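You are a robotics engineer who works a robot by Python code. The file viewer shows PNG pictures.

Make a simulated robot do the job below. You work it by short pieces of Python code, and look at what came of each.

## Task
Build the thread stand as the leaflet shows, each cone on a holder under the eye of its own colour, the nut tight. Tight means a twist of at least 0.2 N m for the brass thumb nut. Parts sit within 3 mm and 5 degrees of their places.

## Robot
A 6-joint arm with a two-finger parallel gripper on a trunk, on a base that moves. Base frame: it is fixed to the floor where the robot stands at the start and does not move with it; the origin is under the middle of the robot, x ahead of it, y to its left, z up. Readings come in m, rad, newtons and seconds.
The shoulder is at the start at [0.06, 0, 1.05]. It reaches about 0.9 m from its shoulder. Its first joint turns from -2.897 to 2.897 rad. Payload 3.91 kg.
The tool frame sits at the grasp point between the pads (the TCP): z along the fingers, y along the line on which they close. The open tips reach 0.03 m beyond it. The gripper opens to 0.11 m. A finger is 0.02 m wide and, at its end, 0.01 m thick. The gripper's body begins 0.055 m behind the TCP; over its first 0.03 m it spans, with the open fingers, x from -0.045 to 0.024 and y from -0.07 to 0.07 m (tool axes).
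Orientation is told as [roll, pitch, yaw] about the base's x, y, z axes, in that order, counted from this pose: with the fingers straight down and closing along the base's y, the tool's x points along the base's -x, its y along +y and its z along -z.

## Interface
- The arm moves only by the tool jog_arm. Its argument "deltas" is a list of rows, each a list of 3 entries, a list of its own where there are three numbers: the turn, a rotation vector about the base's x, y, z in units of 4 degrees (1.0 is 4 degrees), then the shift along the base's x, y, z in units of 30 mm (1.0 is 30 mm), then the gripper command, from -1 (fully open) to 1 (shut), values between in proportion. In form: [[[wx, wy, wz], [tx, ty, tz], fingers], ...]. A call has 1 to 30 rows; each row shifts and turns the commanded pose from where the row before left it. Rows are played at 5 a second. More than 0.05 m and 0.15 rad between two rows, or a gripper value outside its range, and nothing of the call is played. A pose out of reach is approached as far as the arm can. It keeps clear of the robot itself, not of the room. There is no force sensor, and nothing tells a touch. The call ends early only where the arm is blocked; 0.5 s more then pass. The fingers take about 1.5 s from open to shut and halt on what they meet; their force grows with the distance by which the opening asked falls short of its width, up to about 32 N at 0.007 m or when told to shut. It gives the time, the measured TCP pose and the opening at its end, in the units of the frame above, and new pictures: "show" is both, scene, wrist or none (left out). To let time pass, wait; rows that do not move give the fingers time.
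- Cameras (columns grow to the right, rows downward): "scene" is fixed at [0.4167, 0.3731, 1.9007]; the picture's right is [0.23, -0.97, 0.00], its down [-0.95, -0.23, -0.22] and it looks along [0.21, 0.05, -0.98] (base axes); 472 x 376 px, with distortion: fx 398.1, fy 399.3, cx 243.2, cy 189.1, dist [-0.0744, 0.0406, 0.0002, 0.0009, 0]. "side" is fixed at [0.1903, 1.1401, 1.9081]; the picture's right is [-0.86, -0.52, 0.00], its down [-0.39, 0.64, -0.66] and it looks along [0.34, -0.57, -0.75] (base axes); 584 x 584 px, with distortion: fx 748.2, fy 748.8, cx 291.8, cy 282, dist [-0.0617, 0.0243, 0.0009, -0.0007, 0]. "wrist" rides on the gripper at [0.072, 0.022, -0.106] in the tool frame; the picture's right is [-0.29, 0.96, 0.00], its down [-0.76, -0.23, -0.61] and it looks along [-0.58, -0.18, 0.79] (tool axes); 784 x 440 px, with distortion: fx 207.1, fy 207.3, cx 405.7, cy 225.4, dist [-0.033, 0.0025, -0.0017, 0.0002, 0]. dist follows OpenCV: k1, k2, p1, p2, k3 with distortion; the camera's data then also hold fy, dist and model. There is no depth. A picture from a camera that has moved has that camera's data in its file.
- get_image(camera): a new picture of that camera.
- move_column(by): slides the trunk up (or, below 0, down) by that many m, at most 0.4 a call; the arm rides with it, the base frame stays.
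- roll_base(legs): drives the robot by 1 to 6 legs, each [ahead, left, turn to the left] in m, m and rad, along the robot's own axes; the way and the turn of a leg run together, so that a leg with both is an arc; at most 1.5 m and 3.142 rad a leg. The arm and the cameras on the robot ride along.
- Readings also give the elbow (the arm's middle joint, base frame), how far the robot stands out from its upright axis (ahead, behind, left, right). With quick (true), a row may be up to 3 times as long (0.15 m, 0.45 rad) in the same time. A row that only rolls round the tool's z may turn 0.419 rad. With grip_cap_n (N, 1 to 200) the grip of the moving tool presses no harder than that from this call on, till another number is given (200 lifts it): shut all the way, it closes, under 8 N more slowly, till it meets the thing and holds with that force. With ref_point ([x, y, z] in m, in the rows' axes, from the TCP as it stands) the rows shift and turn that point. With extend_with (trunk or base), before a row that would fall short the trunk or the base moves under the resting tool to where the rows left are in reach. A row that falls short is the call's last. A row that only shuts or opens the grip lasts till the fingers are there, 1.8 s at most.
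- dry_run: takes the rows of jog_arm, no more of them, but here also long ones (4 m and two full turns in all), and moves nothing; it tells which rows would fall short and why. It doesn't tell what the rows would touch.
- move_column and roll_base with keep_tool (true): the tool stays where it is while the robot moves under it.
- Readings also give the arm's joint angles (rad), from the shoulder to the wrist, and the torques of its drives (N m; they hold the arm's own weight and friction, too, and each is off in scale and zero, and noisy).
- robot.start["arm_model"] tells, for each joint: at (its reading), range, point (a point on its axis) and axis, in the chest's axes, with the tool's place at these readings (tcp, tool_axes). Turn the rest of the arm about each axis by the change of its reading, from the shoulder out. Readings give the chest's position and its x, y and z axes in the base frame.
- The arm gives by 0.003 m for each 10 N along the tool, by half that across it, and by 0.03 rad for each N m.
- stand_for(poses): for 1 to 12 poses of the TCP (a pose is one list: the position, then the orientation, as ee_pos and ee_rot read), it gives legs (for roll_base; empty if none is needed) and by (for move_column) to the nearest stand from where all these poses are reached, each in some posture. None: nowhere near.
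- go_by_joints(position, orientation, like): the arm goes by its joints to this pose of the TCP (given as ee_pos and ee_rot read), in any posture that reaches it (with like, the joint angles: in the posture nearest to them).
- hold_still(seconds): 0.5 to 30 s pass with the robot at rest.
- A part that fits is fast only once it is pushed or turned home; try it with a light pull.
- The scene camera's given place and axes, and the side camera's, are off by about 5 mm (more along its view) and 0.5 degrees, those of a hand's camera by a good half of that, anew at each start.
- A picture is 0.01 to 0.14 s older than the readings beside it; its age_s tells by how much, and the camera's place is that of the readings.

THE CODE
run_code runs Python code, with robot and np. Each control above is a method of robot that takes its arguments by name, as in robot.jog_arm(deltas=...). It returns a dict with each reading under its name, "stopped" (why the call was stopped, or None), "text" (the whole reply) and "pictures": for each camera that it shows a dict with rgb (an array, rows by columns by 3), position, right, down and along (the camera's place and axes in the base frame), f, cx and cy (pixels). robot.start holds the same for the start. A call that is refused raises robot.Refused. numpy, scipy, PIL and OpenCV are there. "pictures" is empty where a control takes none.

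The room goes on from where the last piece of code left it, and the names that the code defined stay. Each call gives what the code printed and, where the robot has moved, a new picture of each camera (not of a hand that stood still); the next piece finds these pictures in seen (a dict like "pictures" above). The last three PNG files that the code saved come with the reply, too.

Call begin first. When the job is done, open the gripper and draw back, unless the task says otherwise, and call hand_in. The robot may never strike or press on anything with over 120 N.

Request:
begin()

```text
The code runs in /workdir/runs/start0.
clock: 0.0
ee_pos: [0.4575, -0.0861, 1.0511]
ee_rot: [0.003, -0.001, 0.002]
width: 0.1101
joint angles: [0.216, 0.365, 0.0, 1.56, 0.002, 1.215, -0.218]
joint torques: [-0.98, -12.23, 0.81, -5.91, -0.1, 0.08, -0.07]
elbow: [0.1608, -0.0215, 1.4011]
trunk travel left (down, up): [-0.49, 0.1]
robot x, y, heading: [0.0002, 0.0005, 0.001]
stands out: [0.504, 0.296, 0.296, 0.296]
chest position: [-0.0004, 0.0004, 1.0491]
chest axes: [[1.0, 0.0, -0.0005], [0.0, 1.0, -0.0003], [0.0005, 0.0003, 1.0]]
at 0 s; pictures: scene, wrist, side
```

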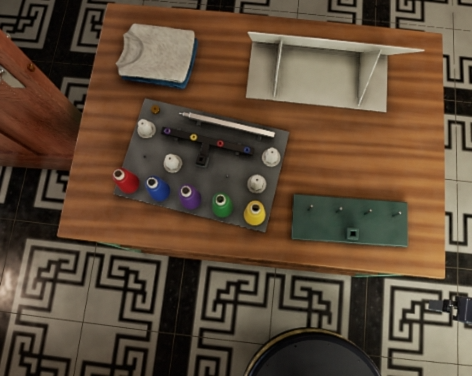

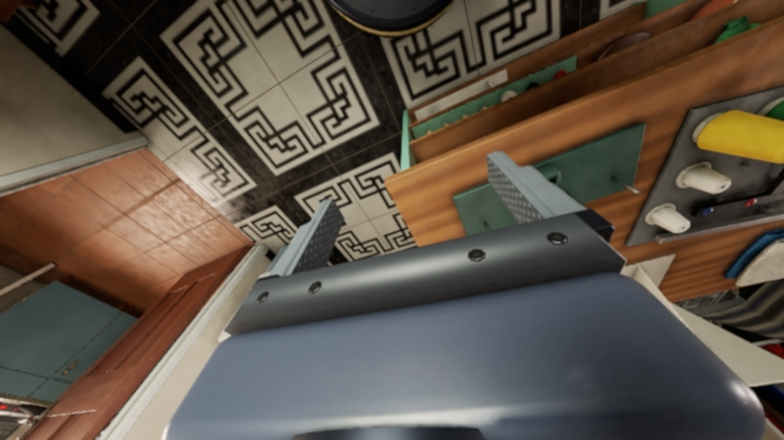

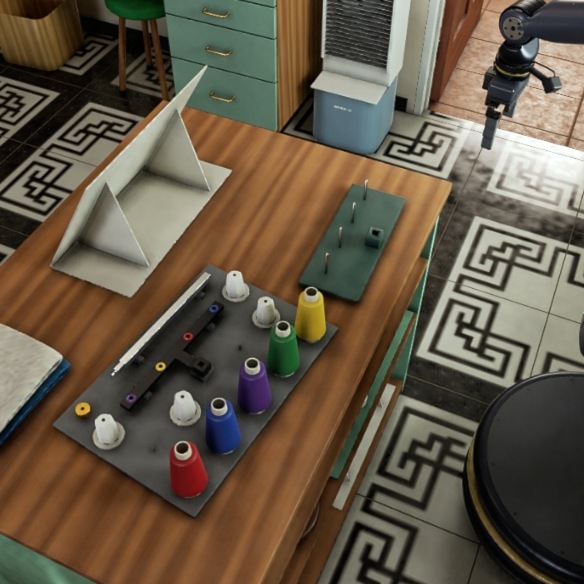

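```python
import cv2, json
from PIL import Image
s=robot.start
print(s.keys())
print(s['arm_model'])
for k,v in s['pictures'].items():
    print(k,{a:(b if a!='rgb' else b.shape) for a,b in v.items()})
def save(name,img,scale=1,crop=None):
    if crop is not None:
        x0,y0,x1,y1=crop; img=img[y0:y1,x0:x1]
    if scale!=1: img=cv2.resize(img,None,fx=scale,fy=scale,interpolation=cv2.INTER_CUBIC)
    Image.fromarray(img).save(name)
save('a.png',s['pictures']['scene']['rgb'],4,(90,10,450,270))
save('b.png',s['pictures']['side']['rgb'],3,(30,50,450,530))
```

```text
dict_keys(['stopped', 'text', 'clock', 'ee_pos', 'ee_rot', 'width', 'joint angles', 'joint torques', 'elbow', 'trunk travel left (down, up)', 'robot x, y, heading', 'stands out', 'chest position', 'chest axes', 'pictures', 'arm_model'])
{'at': [0.21677, 0.36442, 0.0, 1.56032, 0.00157, 1.21562, -0.21834], 'range': [[-2.86234, 2.86234], [-1.46608, 2.05949], [0.0, 0.0], [0.03491, 2.6529], [-2.86234, 2.86234], [-2.00713, 2.00713], [-3.00197, 3.00197]], 'point': [[0.0595, -0.0002, -0.1654], [0.0594, -0.0003, 0.0002], [0.0974, -0.0087, 0.1022], [0.1586, -0.0223, 0.351], [0.247, -0.0417, 0.2856], [0.4563, -0.0878, 0.2065], [0.4565, -0.0877, 0.1365]], 'axis': [[0.0005, 0.0003, -1.0], [0.2151, 0.9766, 0.0004], [0.0, 0.0, 0.0], [0.2151, 0.9766, 0.0004], [0.9162, -0.2017, -0.3462], [0.2157, 0.9765, 0.0019], [0.0021, 0.0015, -1.0]], 'slides': [False, False, False, False, False, False, False], 'tcp': [0.4567, -0.0875, 0.0015], 'tool_axes': [[-1.0, -0.001, -0.0021], [-0.001, 1.0, 0.0015], [0.0021, 0.0015, -1.0]]}
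scene {'position': array([0.4167, 0.3731, 1.9007]), 'right': array([ 0.2316, -0.9728,  0.    ]), 'down': array([-0.9496, -0.2261, -0.217 ]), 'along': array([ 0.2111,  0.0503, -0.9762]), 'f': 398.1, 'cx': 243.2, 'cy': 189.1, 'fy': 399.3, 'dist': array([-0.0744,  0.0406,  0.0002,  0.0009,  0.    ]), 'model': 'radial', 'age_s': 0.114, 'rgb': (376, 472, 3)}
wrist {'position': array([ 0.3845, -0.0637,  1.1568]), 'right': array([0.289 , 0.9574, 0.0014]), 'down': array([ 0.759 , -0.23  ,  0.6091]), 'along': array([ 0.5835, -0.175 , -0.7931]), 'f': 207.1, 'cx': 405.7, 'cy': 225.4, 'fy': 207.3, 'dist': array([-0.033 ,  0.0025, -0.0017,  0.0002,  0.    ]), 'model': 'radial', 'age_s': 0.038, 'rgb': (440, 784, 3)}
side {'position': array([0.1903, 1.1401, 1.9081]), 'right': array([-0.8564, -0.5162,  0.    ]), 'down': array([-0.3858,  0.64  , -0.6645]), 'along': array([ 0.343 , -0.5691, -0.7473]), 'f': 748.2, 'cx': 291.8, 'cy': 282.0, 'fy': 748.8, 'dist': array([-0.0617,  0.0243,  0.0009, -0.0007,  0.    ]), 'model': 'radial', 'age_s': 0.12, 'rgb': (584, 584, 3)}
at 0 s; pictures: a.png, b.png
```

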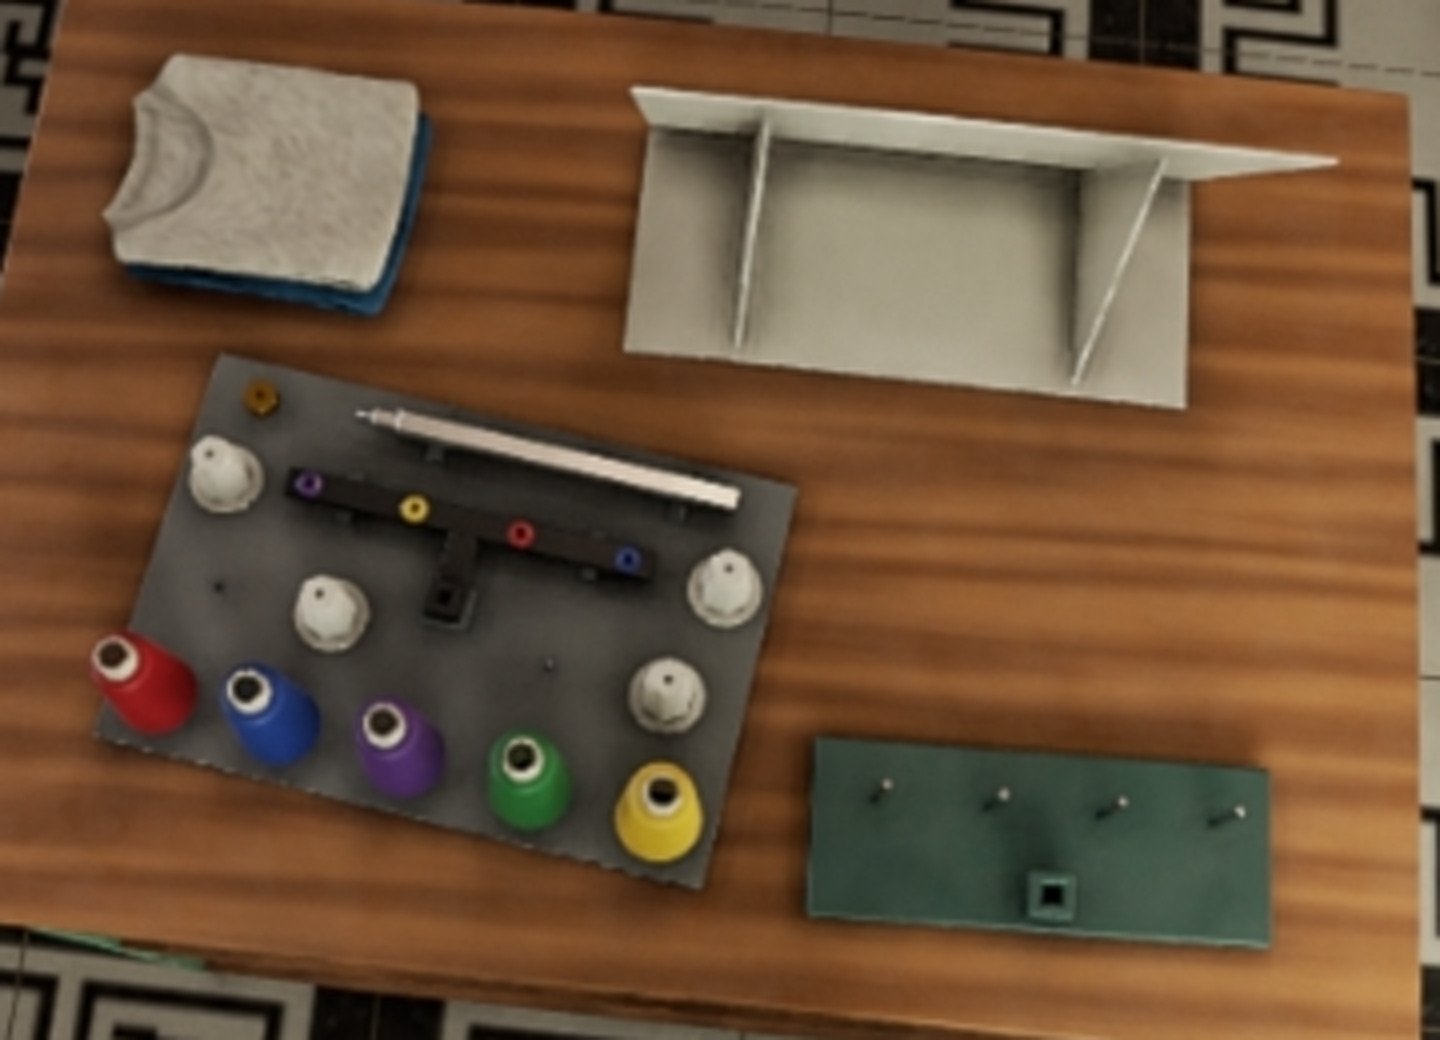

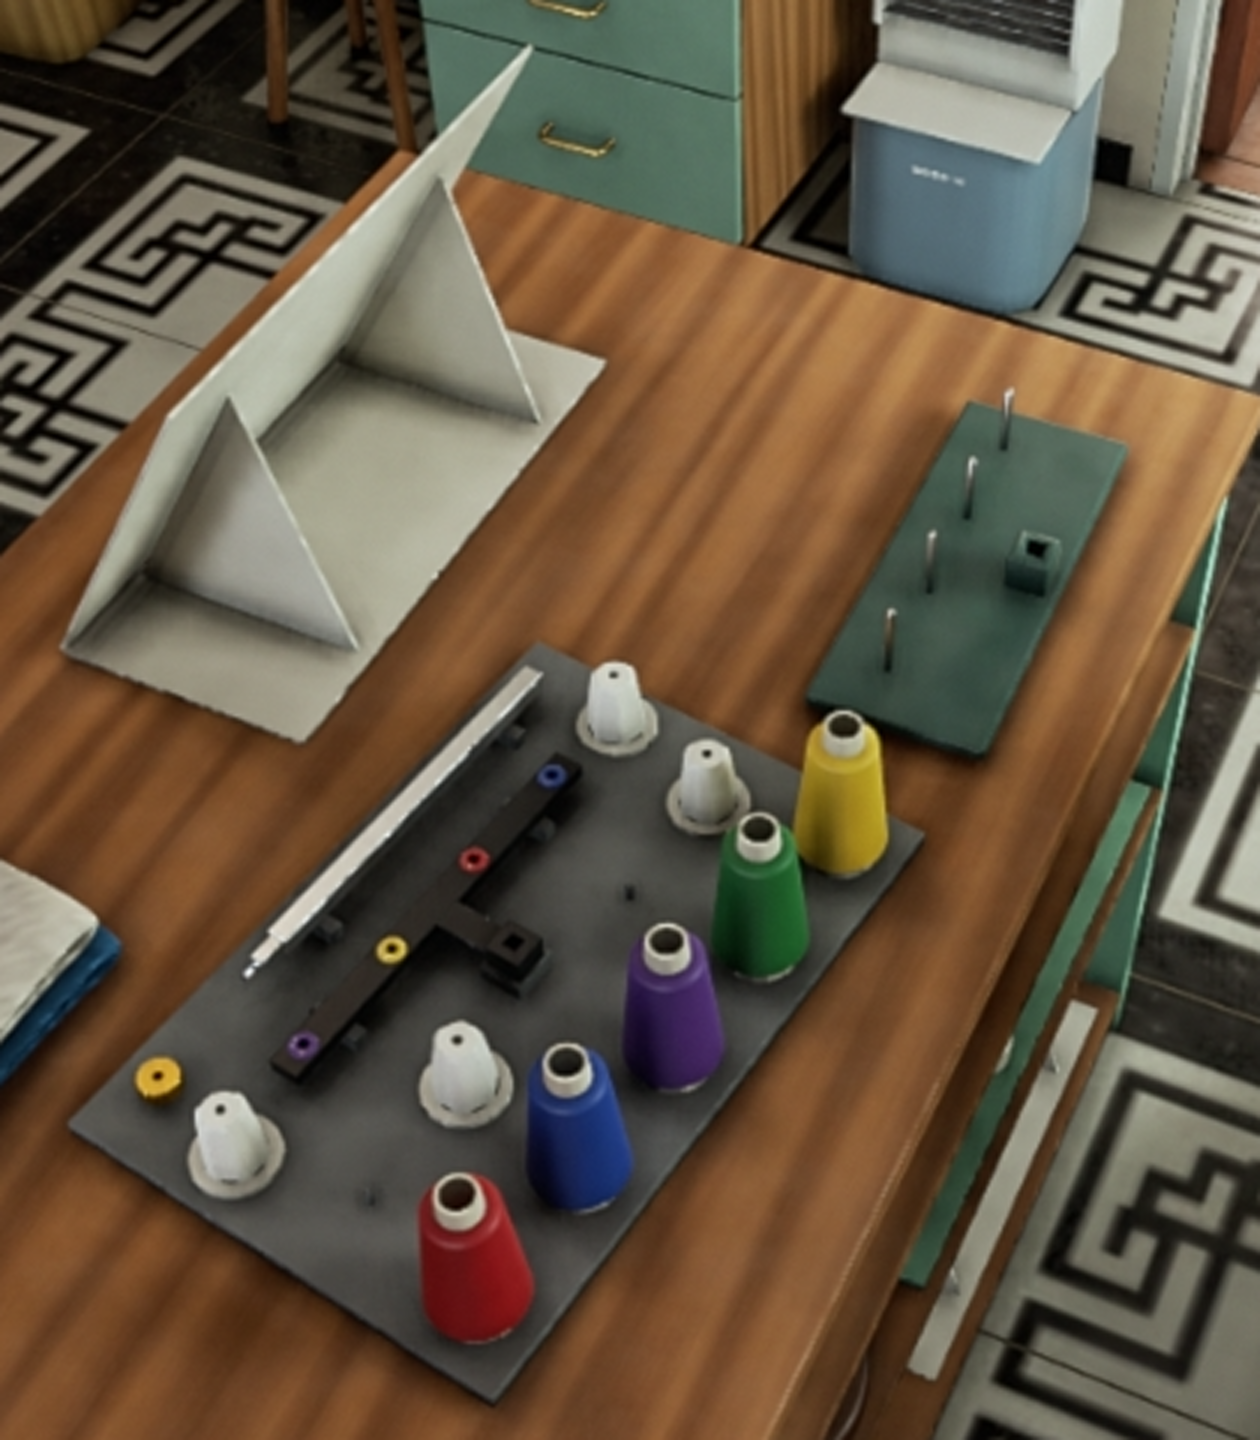

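```python
from scipy.spatial.transform import Rotation as Rot
def camK(c): return np.array([[c['f'],0,c['cx']],[0,c.get('fy',c['f']),c['cy']],[0,0,1.]])
def camR(c):
    R=np.array([c['right'],c['down'],c['along']],float)
    U,_,Vt=np.linalg.svd(R); return U@Vt
def ray(c,uv):
    p=cv2.undistortPointsIter(np.array([[uv]],float),camK(c),np.array(c['dist'],float),None,None,(3,50,1e-9))[0,0]
    d=camR(c).T@np.array([p[0],p[1],1.]); return np.array(c['position'],float),d/np.linalg.norm(d)
def proj(c,P):
    P=np.atleast_2d(np.array(P,float)); R=camR(c)
    Q=(P-np.array(c['position']))@R.T
    uv,_=cv2.projectPoints(Q,np.zeros(3),np.zeros(3),camK(c),np.array(c['dist'],float))
    return uv[:,0,:]
def onz(c,uv,z):
    o,d=ray(c,uv); return o+d*(z-o[2])/d[2]
def tri(obs):
    A=np.zeros((3,3));b=np.zeros(3);rs=[]
    for c,uv in obs:
        o,d=ray(c,uv); M=np.eye(3)-np.outer(d,d); A+=M;b+=M@o;rs.append((o,M))
    P=np.linalg.solve(A,b); return P,[round(float(np.linalg.norm(M@(P-o))),4) for o,M in rs]
np.set_printoptions(precision=4,suppress=True,linewidth=160)
SC=s['pictures']['scene'];SD=s['pictures']['side']
fa=lambda u,v:((u+.5)/4-.5+90,(v+.5)/4-.5+10)
fb=lambda u,v:((u+.5)/3-.5+30,(v+.5)/3-.5+50)
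pts={'easel topR':((1337,160),(530,46)),'easel topL':((632,88),(170,415)),'easel footL':((625,350),(302,742)),'easel footR':((1186,408),(606,361)),
'mat FL':((220,354),(70,1127)),'mat NL':((96,738),(495,1402)),'mat NR':((701,888),(923,833)),'mat FR':((797,488),(537,644)),
'nut':((261,396),(158,1076)),'h1':((209,454),(220,1109)),'h2':((319,594),(457,1040)),'h3':((668,680),(707,753)),'h4':((728,568),(613,675)),
'red':((114,655),(457,1192)),'blue':((247,688),(566,1060)),'purple':((381,721),(666,940)),'green':((520,756),(758,828)),'yellow':((661,792),(844,726)),
'eyeP':((309,484),(303,1044)),'eyeY':((415,508),(391,948)),'eyeR':((521,533),(474,859)),'eyeB':((628,559),(551,775)),'hub':((446,597),(514,942)),
'pin1':((887,785),(891,611)),'pin2':((1003,794),(932,534)),'pin3':((1122,802),(973,460)),'pin4':((1240,811),(1010,392)),'sock':((1052,894),(1037,548)),
'baseFL':((815,738),(808,695)),'baseNL':((808,914),(985,752)),'baseNR':((1270,945),(1127,442)),'baseFR':((1269,769),(969,402)),
'mast tip':((357,414),(247,974)),'mast foot':((740,497),(535,672)),'table FR':((1408,95),(405,152))}
P0={}
for k,(a,b) in pts.items():
    P0[k],e=tri([(SC,fa(*a)),(SD,fb(*b))]); print(k,P0[k],e)
```

```text
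easel topR [1.0343 0.0748 1.0606] [0.0031, 0.0031]
easel topL [0.9799 0.4968 1.0656] [0.0061, 0.0061]
easel footL [0.9411 0.4903 0.7968] [0.0085, 0.0085]
easel footR [0.9931 0.0675 0.7934] [0.005, 0.005]
mat FL [0.866 0.786 0.804] [0.0092, 0.0092]
mat NL [0.5656 0.7902 0.7985] [0.0108, 0.0108]
mat NR [0.5597 0.3459 0.7972] [0.0081, 0.0081]
mat FR [0.8608 0.3412 0.799 ] [0.0069, 0.0069]
nut [0.8346 0.7404 0.8212] [0.01, 0.01]
h1 [0.7705 0.7518 0.8572] [0.0099, 0.0099]
h2 [0.6896 0.648  0.8541] [0.0091, 0.0091]
h3 [0.6849 0.4    0.8526] [0.0077, 0.0077]
h4 [0.7708 0.3773 0.8534] [0.0069, 0.0069]
red [0.6043 0.7496 0.9196] [0.01, 0.01]
blue [0.6025 0.659  0.9198] [0.0093, 0.0093]
purple [0.6007 0.5693 0.9201] [0.0082, 0.0082]
green [0.5991 0.4781 0.9193] [0.0079, 0.0079]
yellow [0.5971 0.3865 0.9175] [0.0073, 0.0073]
eyeP [0.7738 0.6843 0.8295] [0.0097, 0.0097]
eyeY [0.7733 0.6051 0.8283] [0.0089, 0.0089]
eyeR [0.772  0.5265 0.8275] [0.0081, 0.0081]
eyeB [0.7706 0.448  0.827 ] [0.0078, 0.0078]
hub [0.7131 0.5658 0.8315] [0.0084, 0.0084]
pin1 [0.6458 0.2415 0.8591] [0.0063, 0.0063]
pin2 [0.6577 0.1646 0.8586] [0.0061, 0.0061]
pin3 [0.6698 0.0852 0.858 ] [0.005, 0.005]
pin4 [0.6824 0.0053 0.8555] [0.0046, 0.0046]
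sock [0.6032 0.114  0.8313] [0.0051, 0.0051]
baseFL [0.6785 0.2907 0.8055] [0.0065, 0.0065]
baseNL [0.5575 0.2697 0.8007] [0.0067, 0.0067]
baseNR [ 0.6082 -0.0484  0.8014] [0.0051, 0.0051]
baseFR [ 0.7315 -0.0315  0.7969] [0.0043, 0.0043]
mast tip [0.8323 0.6645 0.8305] [0.0089, 0.0089]
mast foot [0.8336 0.3801 0.8236] [0.0058, 0.0058]
table FR [ 1.2951 -0.0672  0.7991] [0.0008, 0.0008]
at 0 s; pictures: none, as the robot has not moved
```

```python
for n,uv in dict(FL=(108,3),NL=(57,236),NR=(444,278),FR=(442,33)).items(): print('table',n,onz(SC,uv,0.79))
for n,uv in dict(coolerL=(314,140),coolerM=(368,156),coolerR=(392,130),cabM=(278,132),cabL=(175,108),stool=(122,92),stool2=(168,100),door=(425,115),doorb=(480,60)).items(): print(n,onz(SD,uv,0))
for n,uv in dict(doorL=(75,165),doorL2=(83,115),doorL3=(0,165)).items(): print(n,onz(SC,uv,0))
for n,uv in dict(bl=(650,127),br=(1190,181)).items(): print('easel',n,onz(SC,fa(*uv),0.79))
print(onz(SD,fb(63,650),0.79))
save('a.png',s['pictures']['scene']['rgb'],3)
save('b.png',s['pictures']['side']['rgb'],2)
save('c.png',s['pictures']['wrist']['rgb'],2)
```

```text
table FL [1.1588 1.0044 0.79  ]
table NL [0.4029 0.9119 0.79  ]
table NR [ 0.541  -0.1691  0.79  ]
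table FR [ 1.303  -0.0718  0.79  ]
coolerL [ 1.3915 -1.03    0.    ]
coolerM [ 1.1536 -1.0526 -0.    ]
coolerR [ 1.1461 -1.2584 -0.    ]
cabM [ 1.5468 -0.9992  0.    ]
cabL [ 2.019  -0.9149 -0.    ]
stool [ 2.2963 -0.8914  0.    ]
stool2 [ 2.0818 -0.947   0.    ]
door [ 1.0713 -1.428   0.    ]
doorb [ 1.0288 -1.9645  0.    ]
doorL [0.7523 1.3223 0.    ]
doorL2 [1.0168 1.3691 0.    ]
doorL3 [ 0.6631  1.7032 -0.    ]
easel bl [1.1254 0.5131 0.79  ]
easel br [1.1806 0.0905 0.79  ]
[1.149  0.5068 0.79  ]
at 0 s; pictures: a.png, b.png, c.png
```

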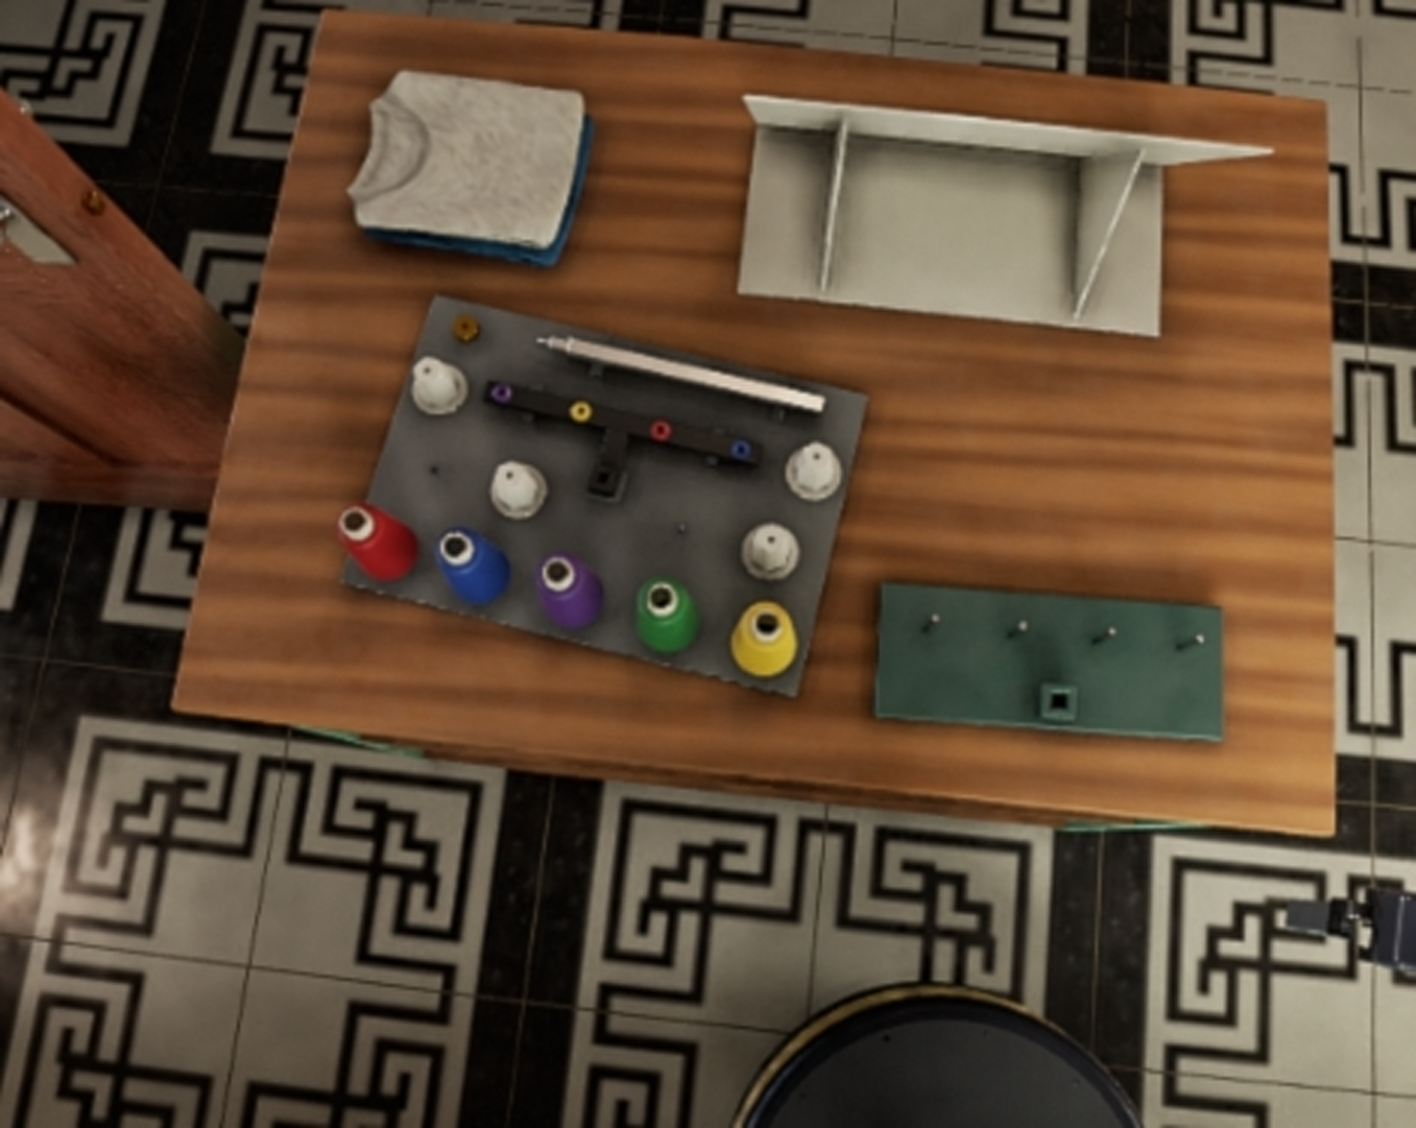

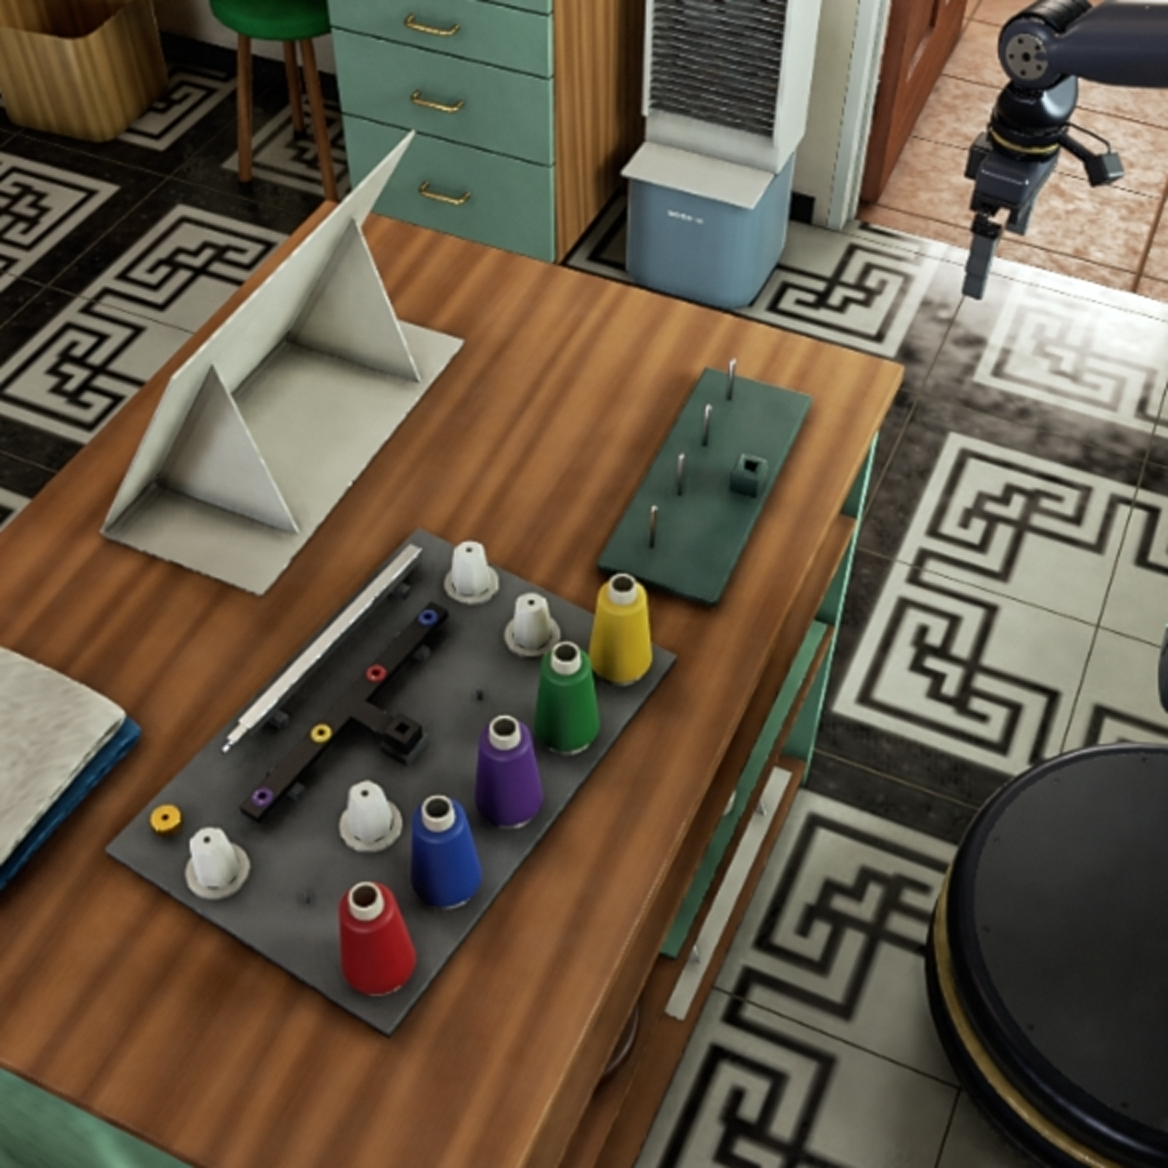

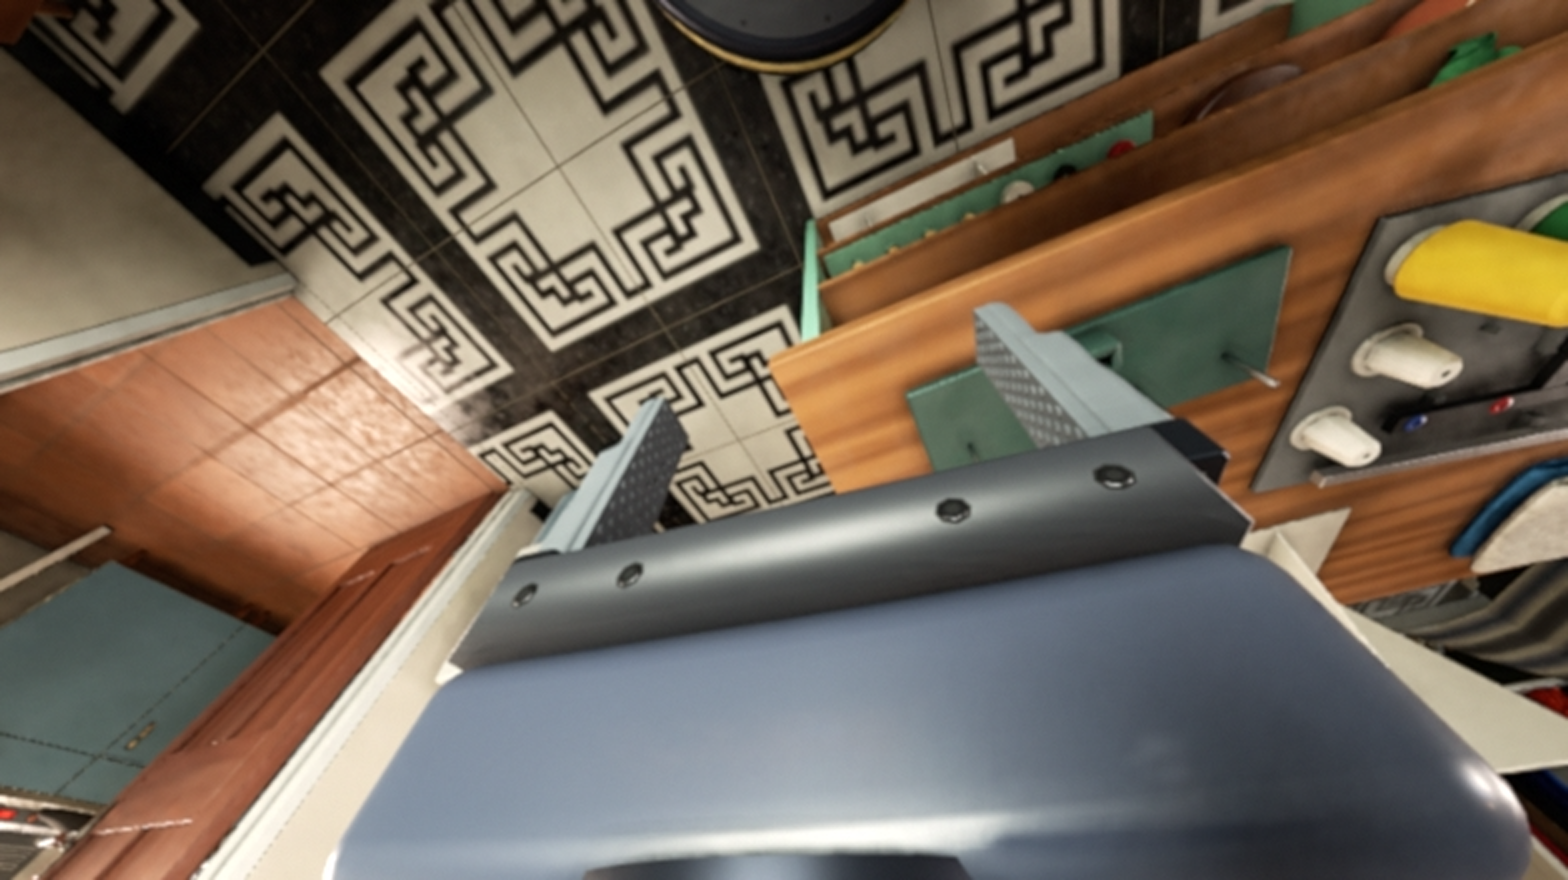

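```python
R0=np.diag([-1.,1,-1])
def e2R(e): return Rot.from_euler('xyz',e).as_matrix()@R0
def R2e(R): return Rot.from_matrix(R@R0.T).as_euler('xyz')
def Rz(a): return Rot.from_euler('z',a).as_matrix()
def Rv(v): return Rot.from_rotvec(v).as_matrix()
D=np.deg2rad
class S: pass
S.r=s; S.p=np.array(s['ee_pos']); S.R=e2R(s['ee_rot']); S.g=-1.
def upd(r,sync=False):
    S.r=r
    if sync or r.get('stopped'):
        S.p=np.array(r['ee_pos']); S.R=e2R(r['ee_rot'])
    if r.get('stopped'): print('STOPPED',r['stopped'])
    return r
def mp(): return np.array(S.r['ee_pos'])
def mR(): return e2R(S.r['ee_rot'])
def st(t=''):
    r=S.r
    print(t,'t',r['clock'],'pos',np.array(r['ee_pos']),'rot',np.array(r['ee_rot']),'w',r['width'],'| err mm',np.round((mp()-S.p)*1000,1),'deg',np.round(np.rad2deg(Rot.from_matrix(mR()@S.R.T).as_rotvec()),2))
    print('   q',np.array(r['joint angles']),'tau',np.array(r['joint torques']),'base',r['robot x, y, heading'],'chestz',r['chest position'][2])
def w2g(w): return float(np.clip(1-2*w/0.11,-1,1))
def rows_to(p,R,g,step=0.03,astep=0.1,p0=None,Rs=None):
    p0=S.p if p0 is None else p0; Rs=S.R if Rs is None else Rs
    dp=np.array(p)-p0; dw=Rot.from_matrix(R@Rs.T).as_rotvec()
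    n=int(max(1,np.ceil(np.linalg.norm(dp)/step-1e-6),np.ceil(np.linalg.norm(dw)/astep-1e-6)))
    return [[list(map(float,dw/n/D(4))),list(map(float,dp/n/0.03)),float(g)] for _ in range(n)]
def move(p=None,R=None,g=None,step=0.03,astep=0.1,show=None,**kw):
    p=S.p.copy() if p is None else np.array(p,float); R=S.R.copy() if R is None else R
    if g is not None: S.g=g
    rows=rows_to(p,R,S.g,step,astep)
    for i in range(0,len(rows),30):
        a=dict(kw)
        if show and i+30>=len(rows): a['show']=show
        r=robot.jog_arm(deltas=rows[i:i+30],**a); upd(r)
        if r.get('stopped'): return r
    S.p=p;S.R=R
    return r
def rel(d,**kw): return move(S.p+np.array(d,float),**kw)
def grip(w=None,g=None,n=1,**kw):
    S.g=w2g(w) if g is None else g
    return upd(robot.jog_arm(deltas=[[[0,0,0],[0,0,0],S.g]]*n,**kw))
def img(cam='wrist'):
    return robot.get_image(camera=cam)['pictures'][cam]
def drive_to(x,y,h,**kw):
    X,Y,H=S.r['robot x, y, heading']
    d=Rz(-H)@np.array([x-X,y-Y,0]); legs=[]
    if np.linalg.norm(d)>0.003: legs.append([float(d[0]),float(d[1]),0.])
    dh=(h-H+np.pi)%(2*np.pi)-np.pi
    if abs(dh)>0.005: legs.append([0.,0.,float(dh)])
    return upd(robot.roll_base(legs=legs,**kw),True)
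move([0.40,-0.08,1.2]); st()
r=drive_to(0.08,-0.68,0.127); st(); print(r['text'])
```

```text
t 1.7 pos [ 0.4006 -0.0809  1.1999] rot [ 0.001 -0.001  0.002] w 0.1101 | err mm [ 0.6 -0.9 -0.1] deg [-0.11 -0.   -0.  ]
   q [ 0.236  0.115  0.     1.395  0.002  1.63  -0.236] tau [-1.41 -7.67  0.86 -6.84 -0.17  0.18 -0.03] base [0.0002, 0.0005, 0.001] chestz 1.049
 t 6.0 pos [ 0.485  -0.7222  1.2   ] rot [0.    0.    0.121] w 0.1101 | err mm [0. 0. 0.] deg [0. 0. 0.]
   q [ 0.234  0.117  0.     1.395  0.     1.63  -0.236] tau [-0.69 -8.2   0.81 -6.67 -0.1   0.07 -0.11] base [0.0755, -0.6877, 0.121] chestz 1.05
clock: 6.0
ee_pos: [0.485, -0.7222, 1.2]
ee_rot: [0.0, 0.0, 0.121]
width: 0.1101
joint angles: [0.234, 0.117, 0.0, 1.395, 0.0, 1.63, -0.236]
joint torques: [-0.69, -8.2, 0.81, -6.67, -0.1, 0.07, -0.11]
elbow: [0.146, -0.6815, 1.4156]
trunk travel left (down, up): [-0.49, 0.1]
robot x, y, heading: [0.0755, -0.6877, 0.121]
stands out: [0.447, 0.296, 0.296, 0.296]
chest position: [0.0778, -0.6892, 1.05]
chest axes: [[0.9928, 0.1196, -0.0002], [-0.1196, 0.9928, -0.0004], [0.0002, 0.0004, 1.0]]
at 6 s; pictures: scene, wrist, side
```

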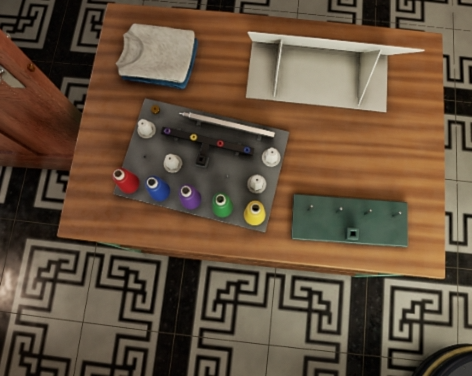

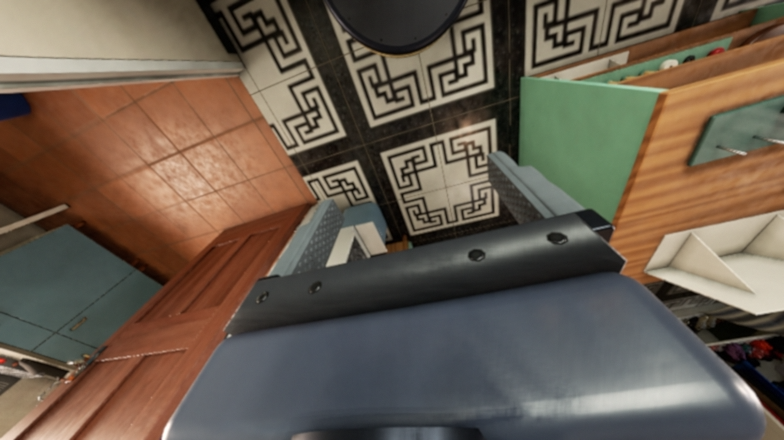

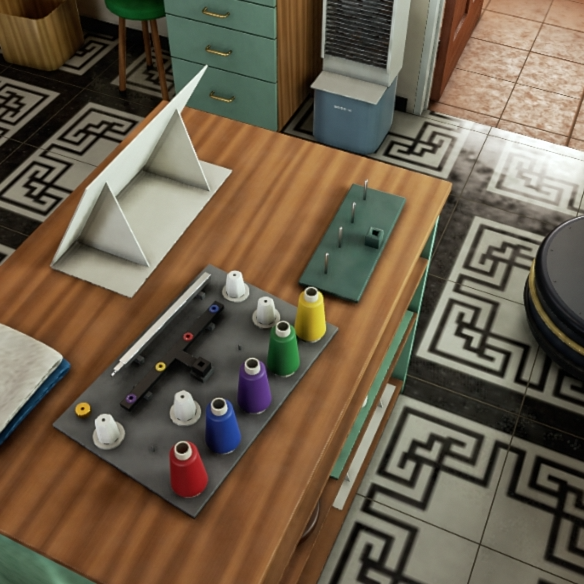

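```python
H=0.121
Rl=Rz(H)@Rv([0,-D(45),0])@R0
move(S.p+Rz(H)@np.array([0.08,0,0.05]),Rl); st()
c=img(); save('a.png',c['rgb'],2)
```

```text
t 8.0 pos [ 0.5627 -0.7119  1.251 ] rot [-0.003 -0.787  0.123] w 0.1101 | err mm [-1.7  0.6  1. ] deg [-0.11 -0.11 -0.01]
   q [ 0.288 -0.056  0.     1.585  0.269  0.862 -0.386] tau [-0.74 -5.82  0.84 -7.17  0.2  -0.85 -0.09] base [0.0755, -0.6877, 0.119] chestz 1.05
at 8 s; pictures: scene, wrist, side, a.png
```

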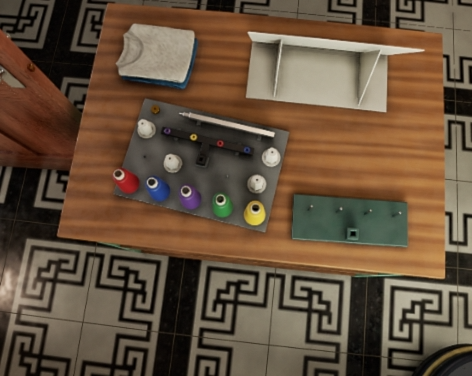

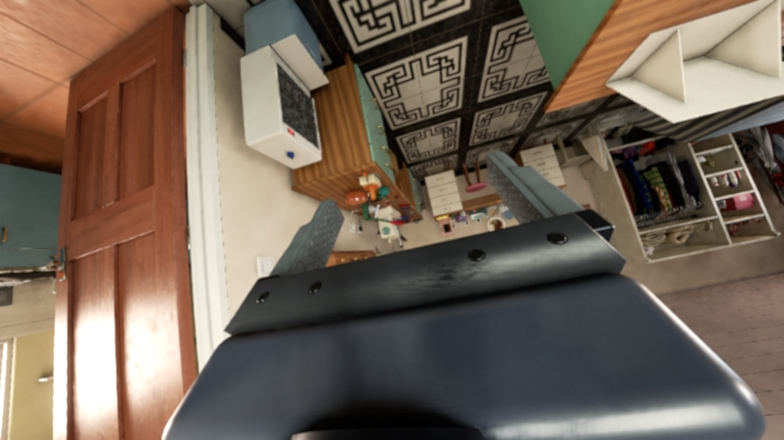

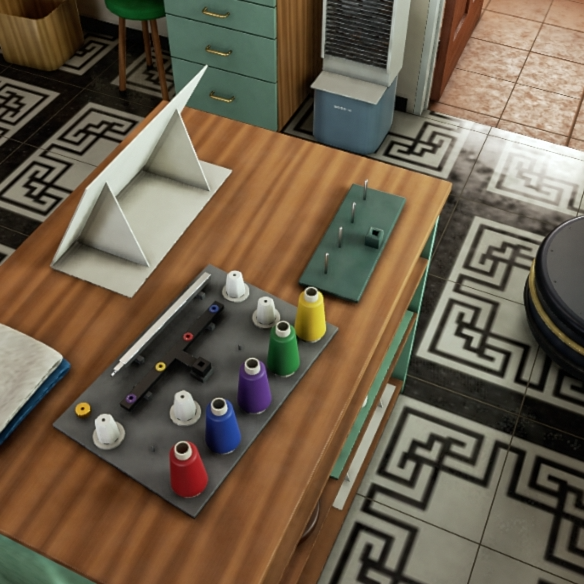

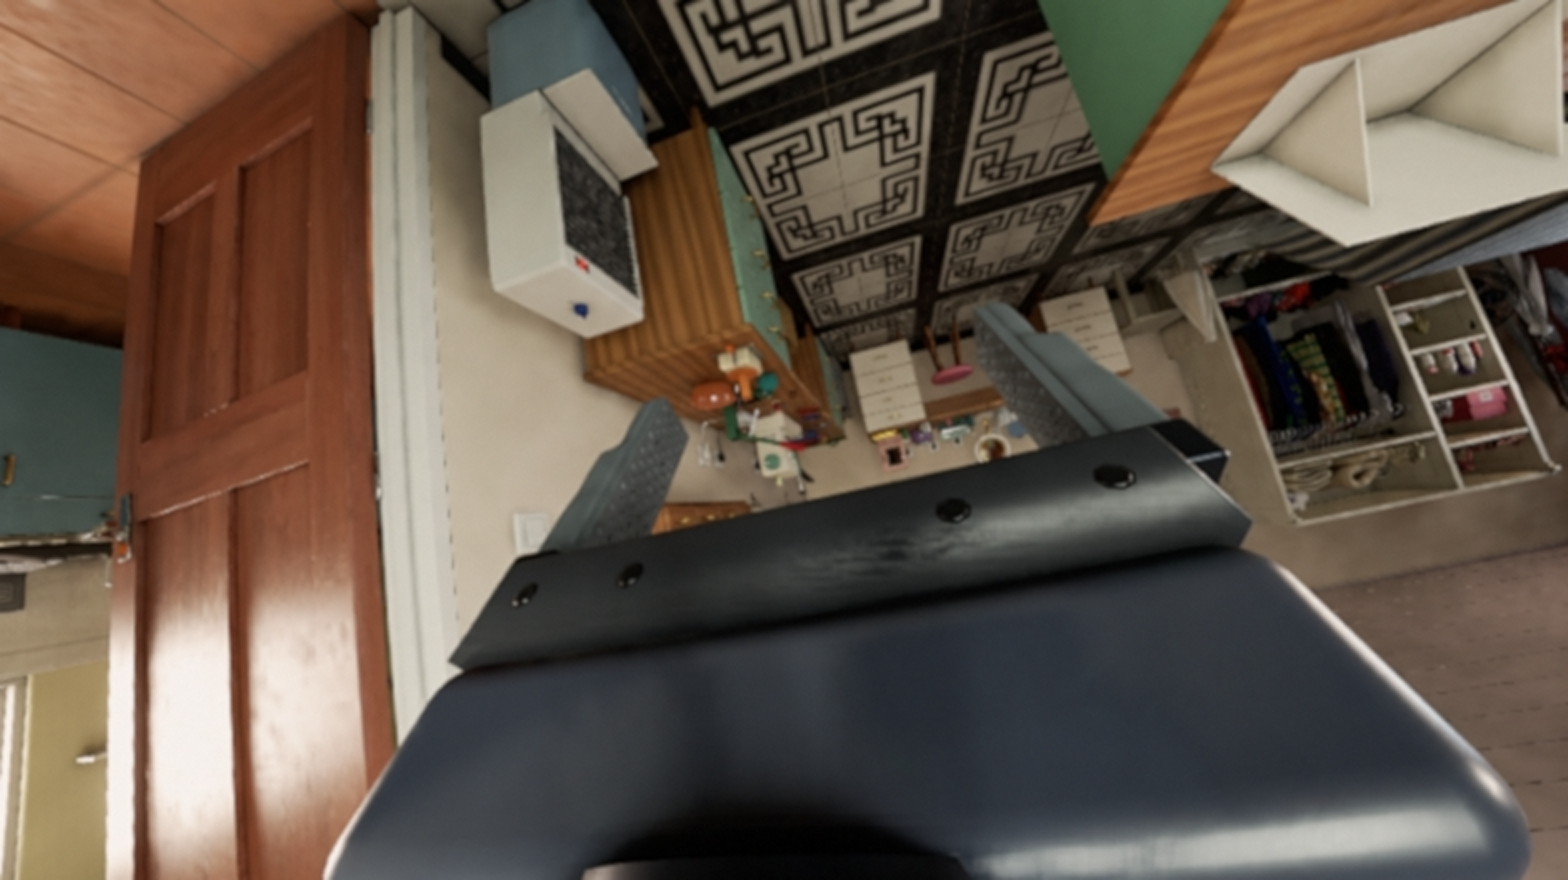

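```python
T=Rz(-0.127)
for n,uv,z in [('cab',(697/2,110/2),0),('cooler',(600/2,10/2),0),('tableFR',(1090/2,222/2),0.79),('tablefoot',(1110/2,180/2),0)]:
    print(n,T@onz(c,uv,z))
print('robot',T@np.array(S.r['robot x, y, heading'][:2]+[0]))
move(S.p+Rz(H)@np.array([-0.08,0,0]),Rz(H)@Rv([0,-D(20),0])@R0)
r=upd(robot.roll_base(legs=[[0.9,0.02,0.008]]),True); st()
```

```text
cab [ 1.3768 -1.0792  0.    ]
cooler [ 1.0588 -1.1739  0.    ]
tableFR [ 1.269  -0.2247  0.79  ]
tablefoot [2.4338 0.5904 0.    ]
robot [-0.0122 -0.6917  0.    ]
 t 14.2 pos [ 1.3665 -0.5775  1.2505] rot [-0.006 -0.35   0.142] w 0.1101 | err mm [0. 0. 0.] deg [0. 0. 0.]
   q [ 0.291 -0.066  0.     1.452  0.096  1.419 -0.291] tau [-0.87 -4.97  0.85 -6.84  0.06 -0.44 -0.1 ] base [0.962, -0.5546, 0.146] chestz 1.0494
at 14 s; pictures: scene, wrist, side
```

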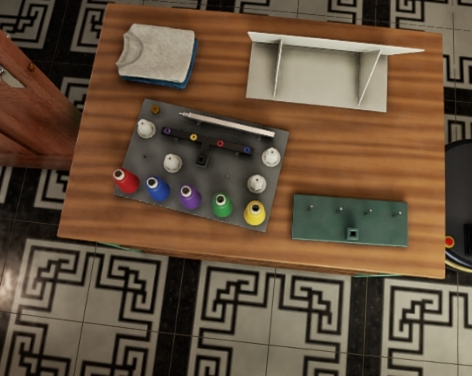

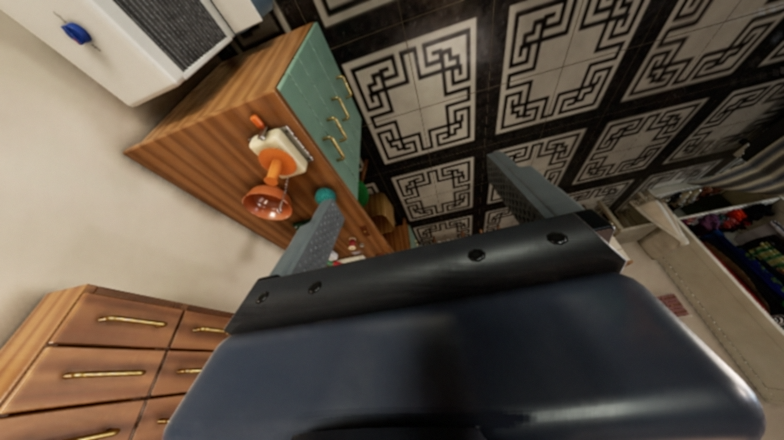

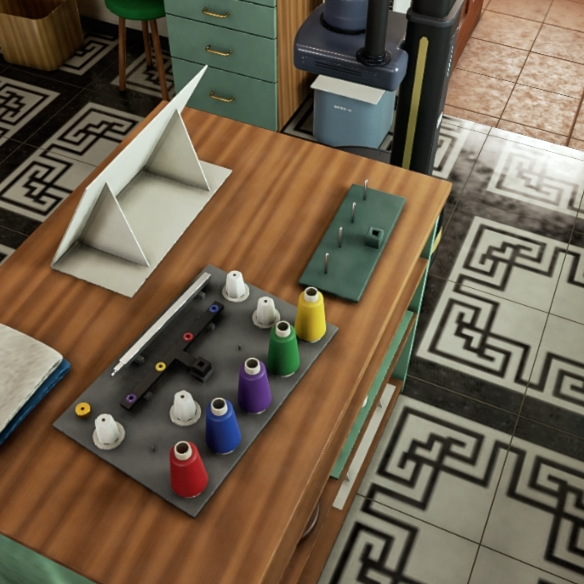

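```python
def tb(u,v): return (T.T@np.array([u,v,0]))[:2]
r=drive_to(*tb(1.82,-0.63),0.127+np.pi/2); st()
r=drive_to(*tb(1.88,0.10),0.127+np.pi); st()
```

```text
t 22.7 pos [ 1.9273 -0.0034  1.251 ] rot [-0.006 -0.35   1.656] w 0.1101 | err mm [0. 0. 0.] deg [0. 0. 0.]
   q [ 0.291 -0.066  0.     1.452  0.096  1.419 -0.291] tau [-0.71 -4.65  0.9  -7.08  0.03 -0.35 -0.11] base [1.877, -0.411, 1.653] chestz 1.0504
 t 30.6 pos [1.4442 0.3539 1.2502] rot [-0.005 -0.349 -2.97 ] w 0.1101 | err mm [0. 0. 0.] deg [0. 0. 0.]
   q [ 0.291 -0.066  0.     1.452  0.096  1.419 -0.291] tau [-0.72 -4.68  0.83 -7.07  0.04 -0.35 -0.1 ] base [1.8553, 0.3392, -2.974] chestz 1.0506
at 31 s; pictures: scene, wrist, side
```

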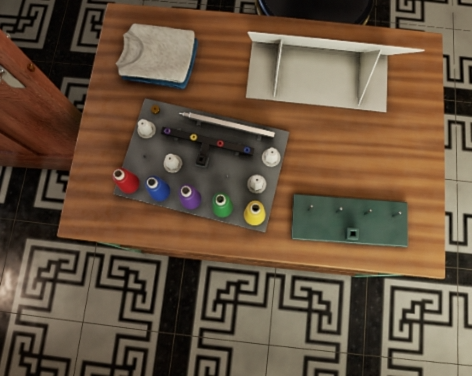

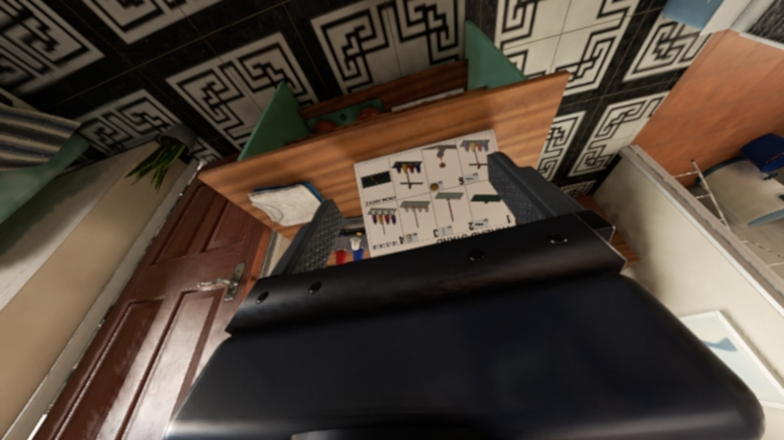

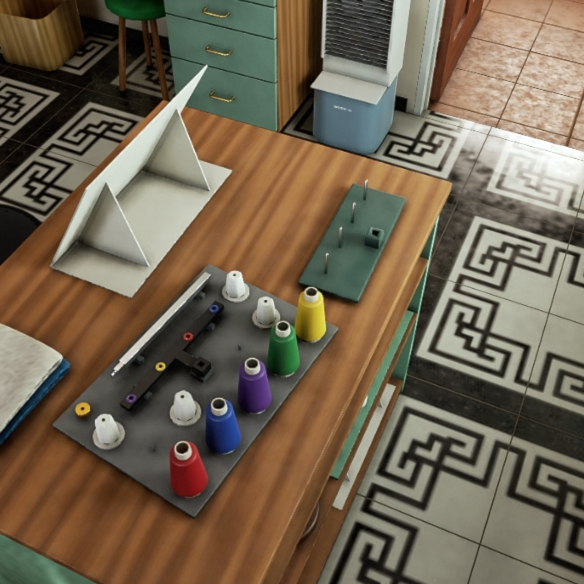

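```python
c=seen['wrist']
Rm=mR(); CAMp=Rm.T@(np.array(c['position'])-mp()); CAMR=Rm.T@camR(c).T
print(CAMp,CAMR)
def tb3(u,v,z): return T.T@np.array([u,v,z])
nrm=T.T@np.array([0.874,0,0.486]); up=T.T@np.array([-0.486,0,0.874]); rt=T.T@np.array([0,1.,0])
ctr=tb3(1.11,0.155,0.925)
def rectify(c,o,ex,ey,w,h,res):
    xs=np.arange(-w/2,w/2,res); ys=np.arange(h/2,-h/2,-res)
    X,Y=np.meshgrid(xs,ys); P=o+X[...,None]*ex+Y[...,None]*ey
    Q=(P.reshape(-1,3)-np.array(c['position']))@camR(c).T
    x=Q[:,0]/Q[:,2];y=Q[:,1]/Q[:,2];r2=x*x+y*y;k1,k2,p1,p2,k3=c['dist']
    f=1+k1*r2+k2*r2*r2+k3*r2**3
    u=(x*f+2*p1*x*y+p2*(r2+2*x*x))*c['f']+c['cx'];v=(y*f+p1*(r2+2*y*y)+2*p2*x*y)*c['fy']+c['cy']
    u[Q[:,2]<0.005]=-100
    return cv2.remap(c['rgb'],u.reshape(X.shape).astype(np.float32),v.reshape(X.shape).astype(np.float32),cv2.INTER_CUBIC)
def look_pose(tgt,R,dist,uv=(400,115)):
    d=np.array([(uv[0]-405.7)/207.1,(uv[1]-225.4)/207.3,1]);d/=np.linalg.norm(d)
    return tgt-R@CAMR@d*dist-R@CAMp
Rl=Rz(0.127+np.pi)@Rv([0,-D(52),0])@R0
p=look_pose(ctr,Rl,0.30); print(p,T@p,(p-ctr)@nrm)
print(robot.dry_run(deltas=rows_to(p,Rl,-1))['text'])
move(p,Rl);st()
c=img(); save('a.png',rectify(c,ctr,rt,up,0.5,0.38,0.0004))
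```

```text
[ 0.073   0.0202 -0.107 ] [[-0.2899 -0.7596 -0.5821]
 [ 0.957  -0.2299 -0.1767]
 [ 0.0004 -0.6084  0.7937]]
[1.212  0.3099 1.0634] [1.2415 0.1539 1.0634] 0.1821847234769734
every row is in reach
 t 34.0 pos [1.2125 0.3115 1.0639] rot [-0.003 -0.907 -3.012] w 0.1101 | err mm [0.5 1.6 0.5] deg [ 0.11 -0.02  0.01]
   q [ 0.169  0.489  0.     1.609  0.632  0.171 -0.703] tau [ -0.86 -15.07   0.84  -6.07   0.03  -0.7   -0.07] base [1.8553, 0.3392, -2.974] chestz 1.0505
at 34 s; pictures: scene, wrist, side, a.png
```

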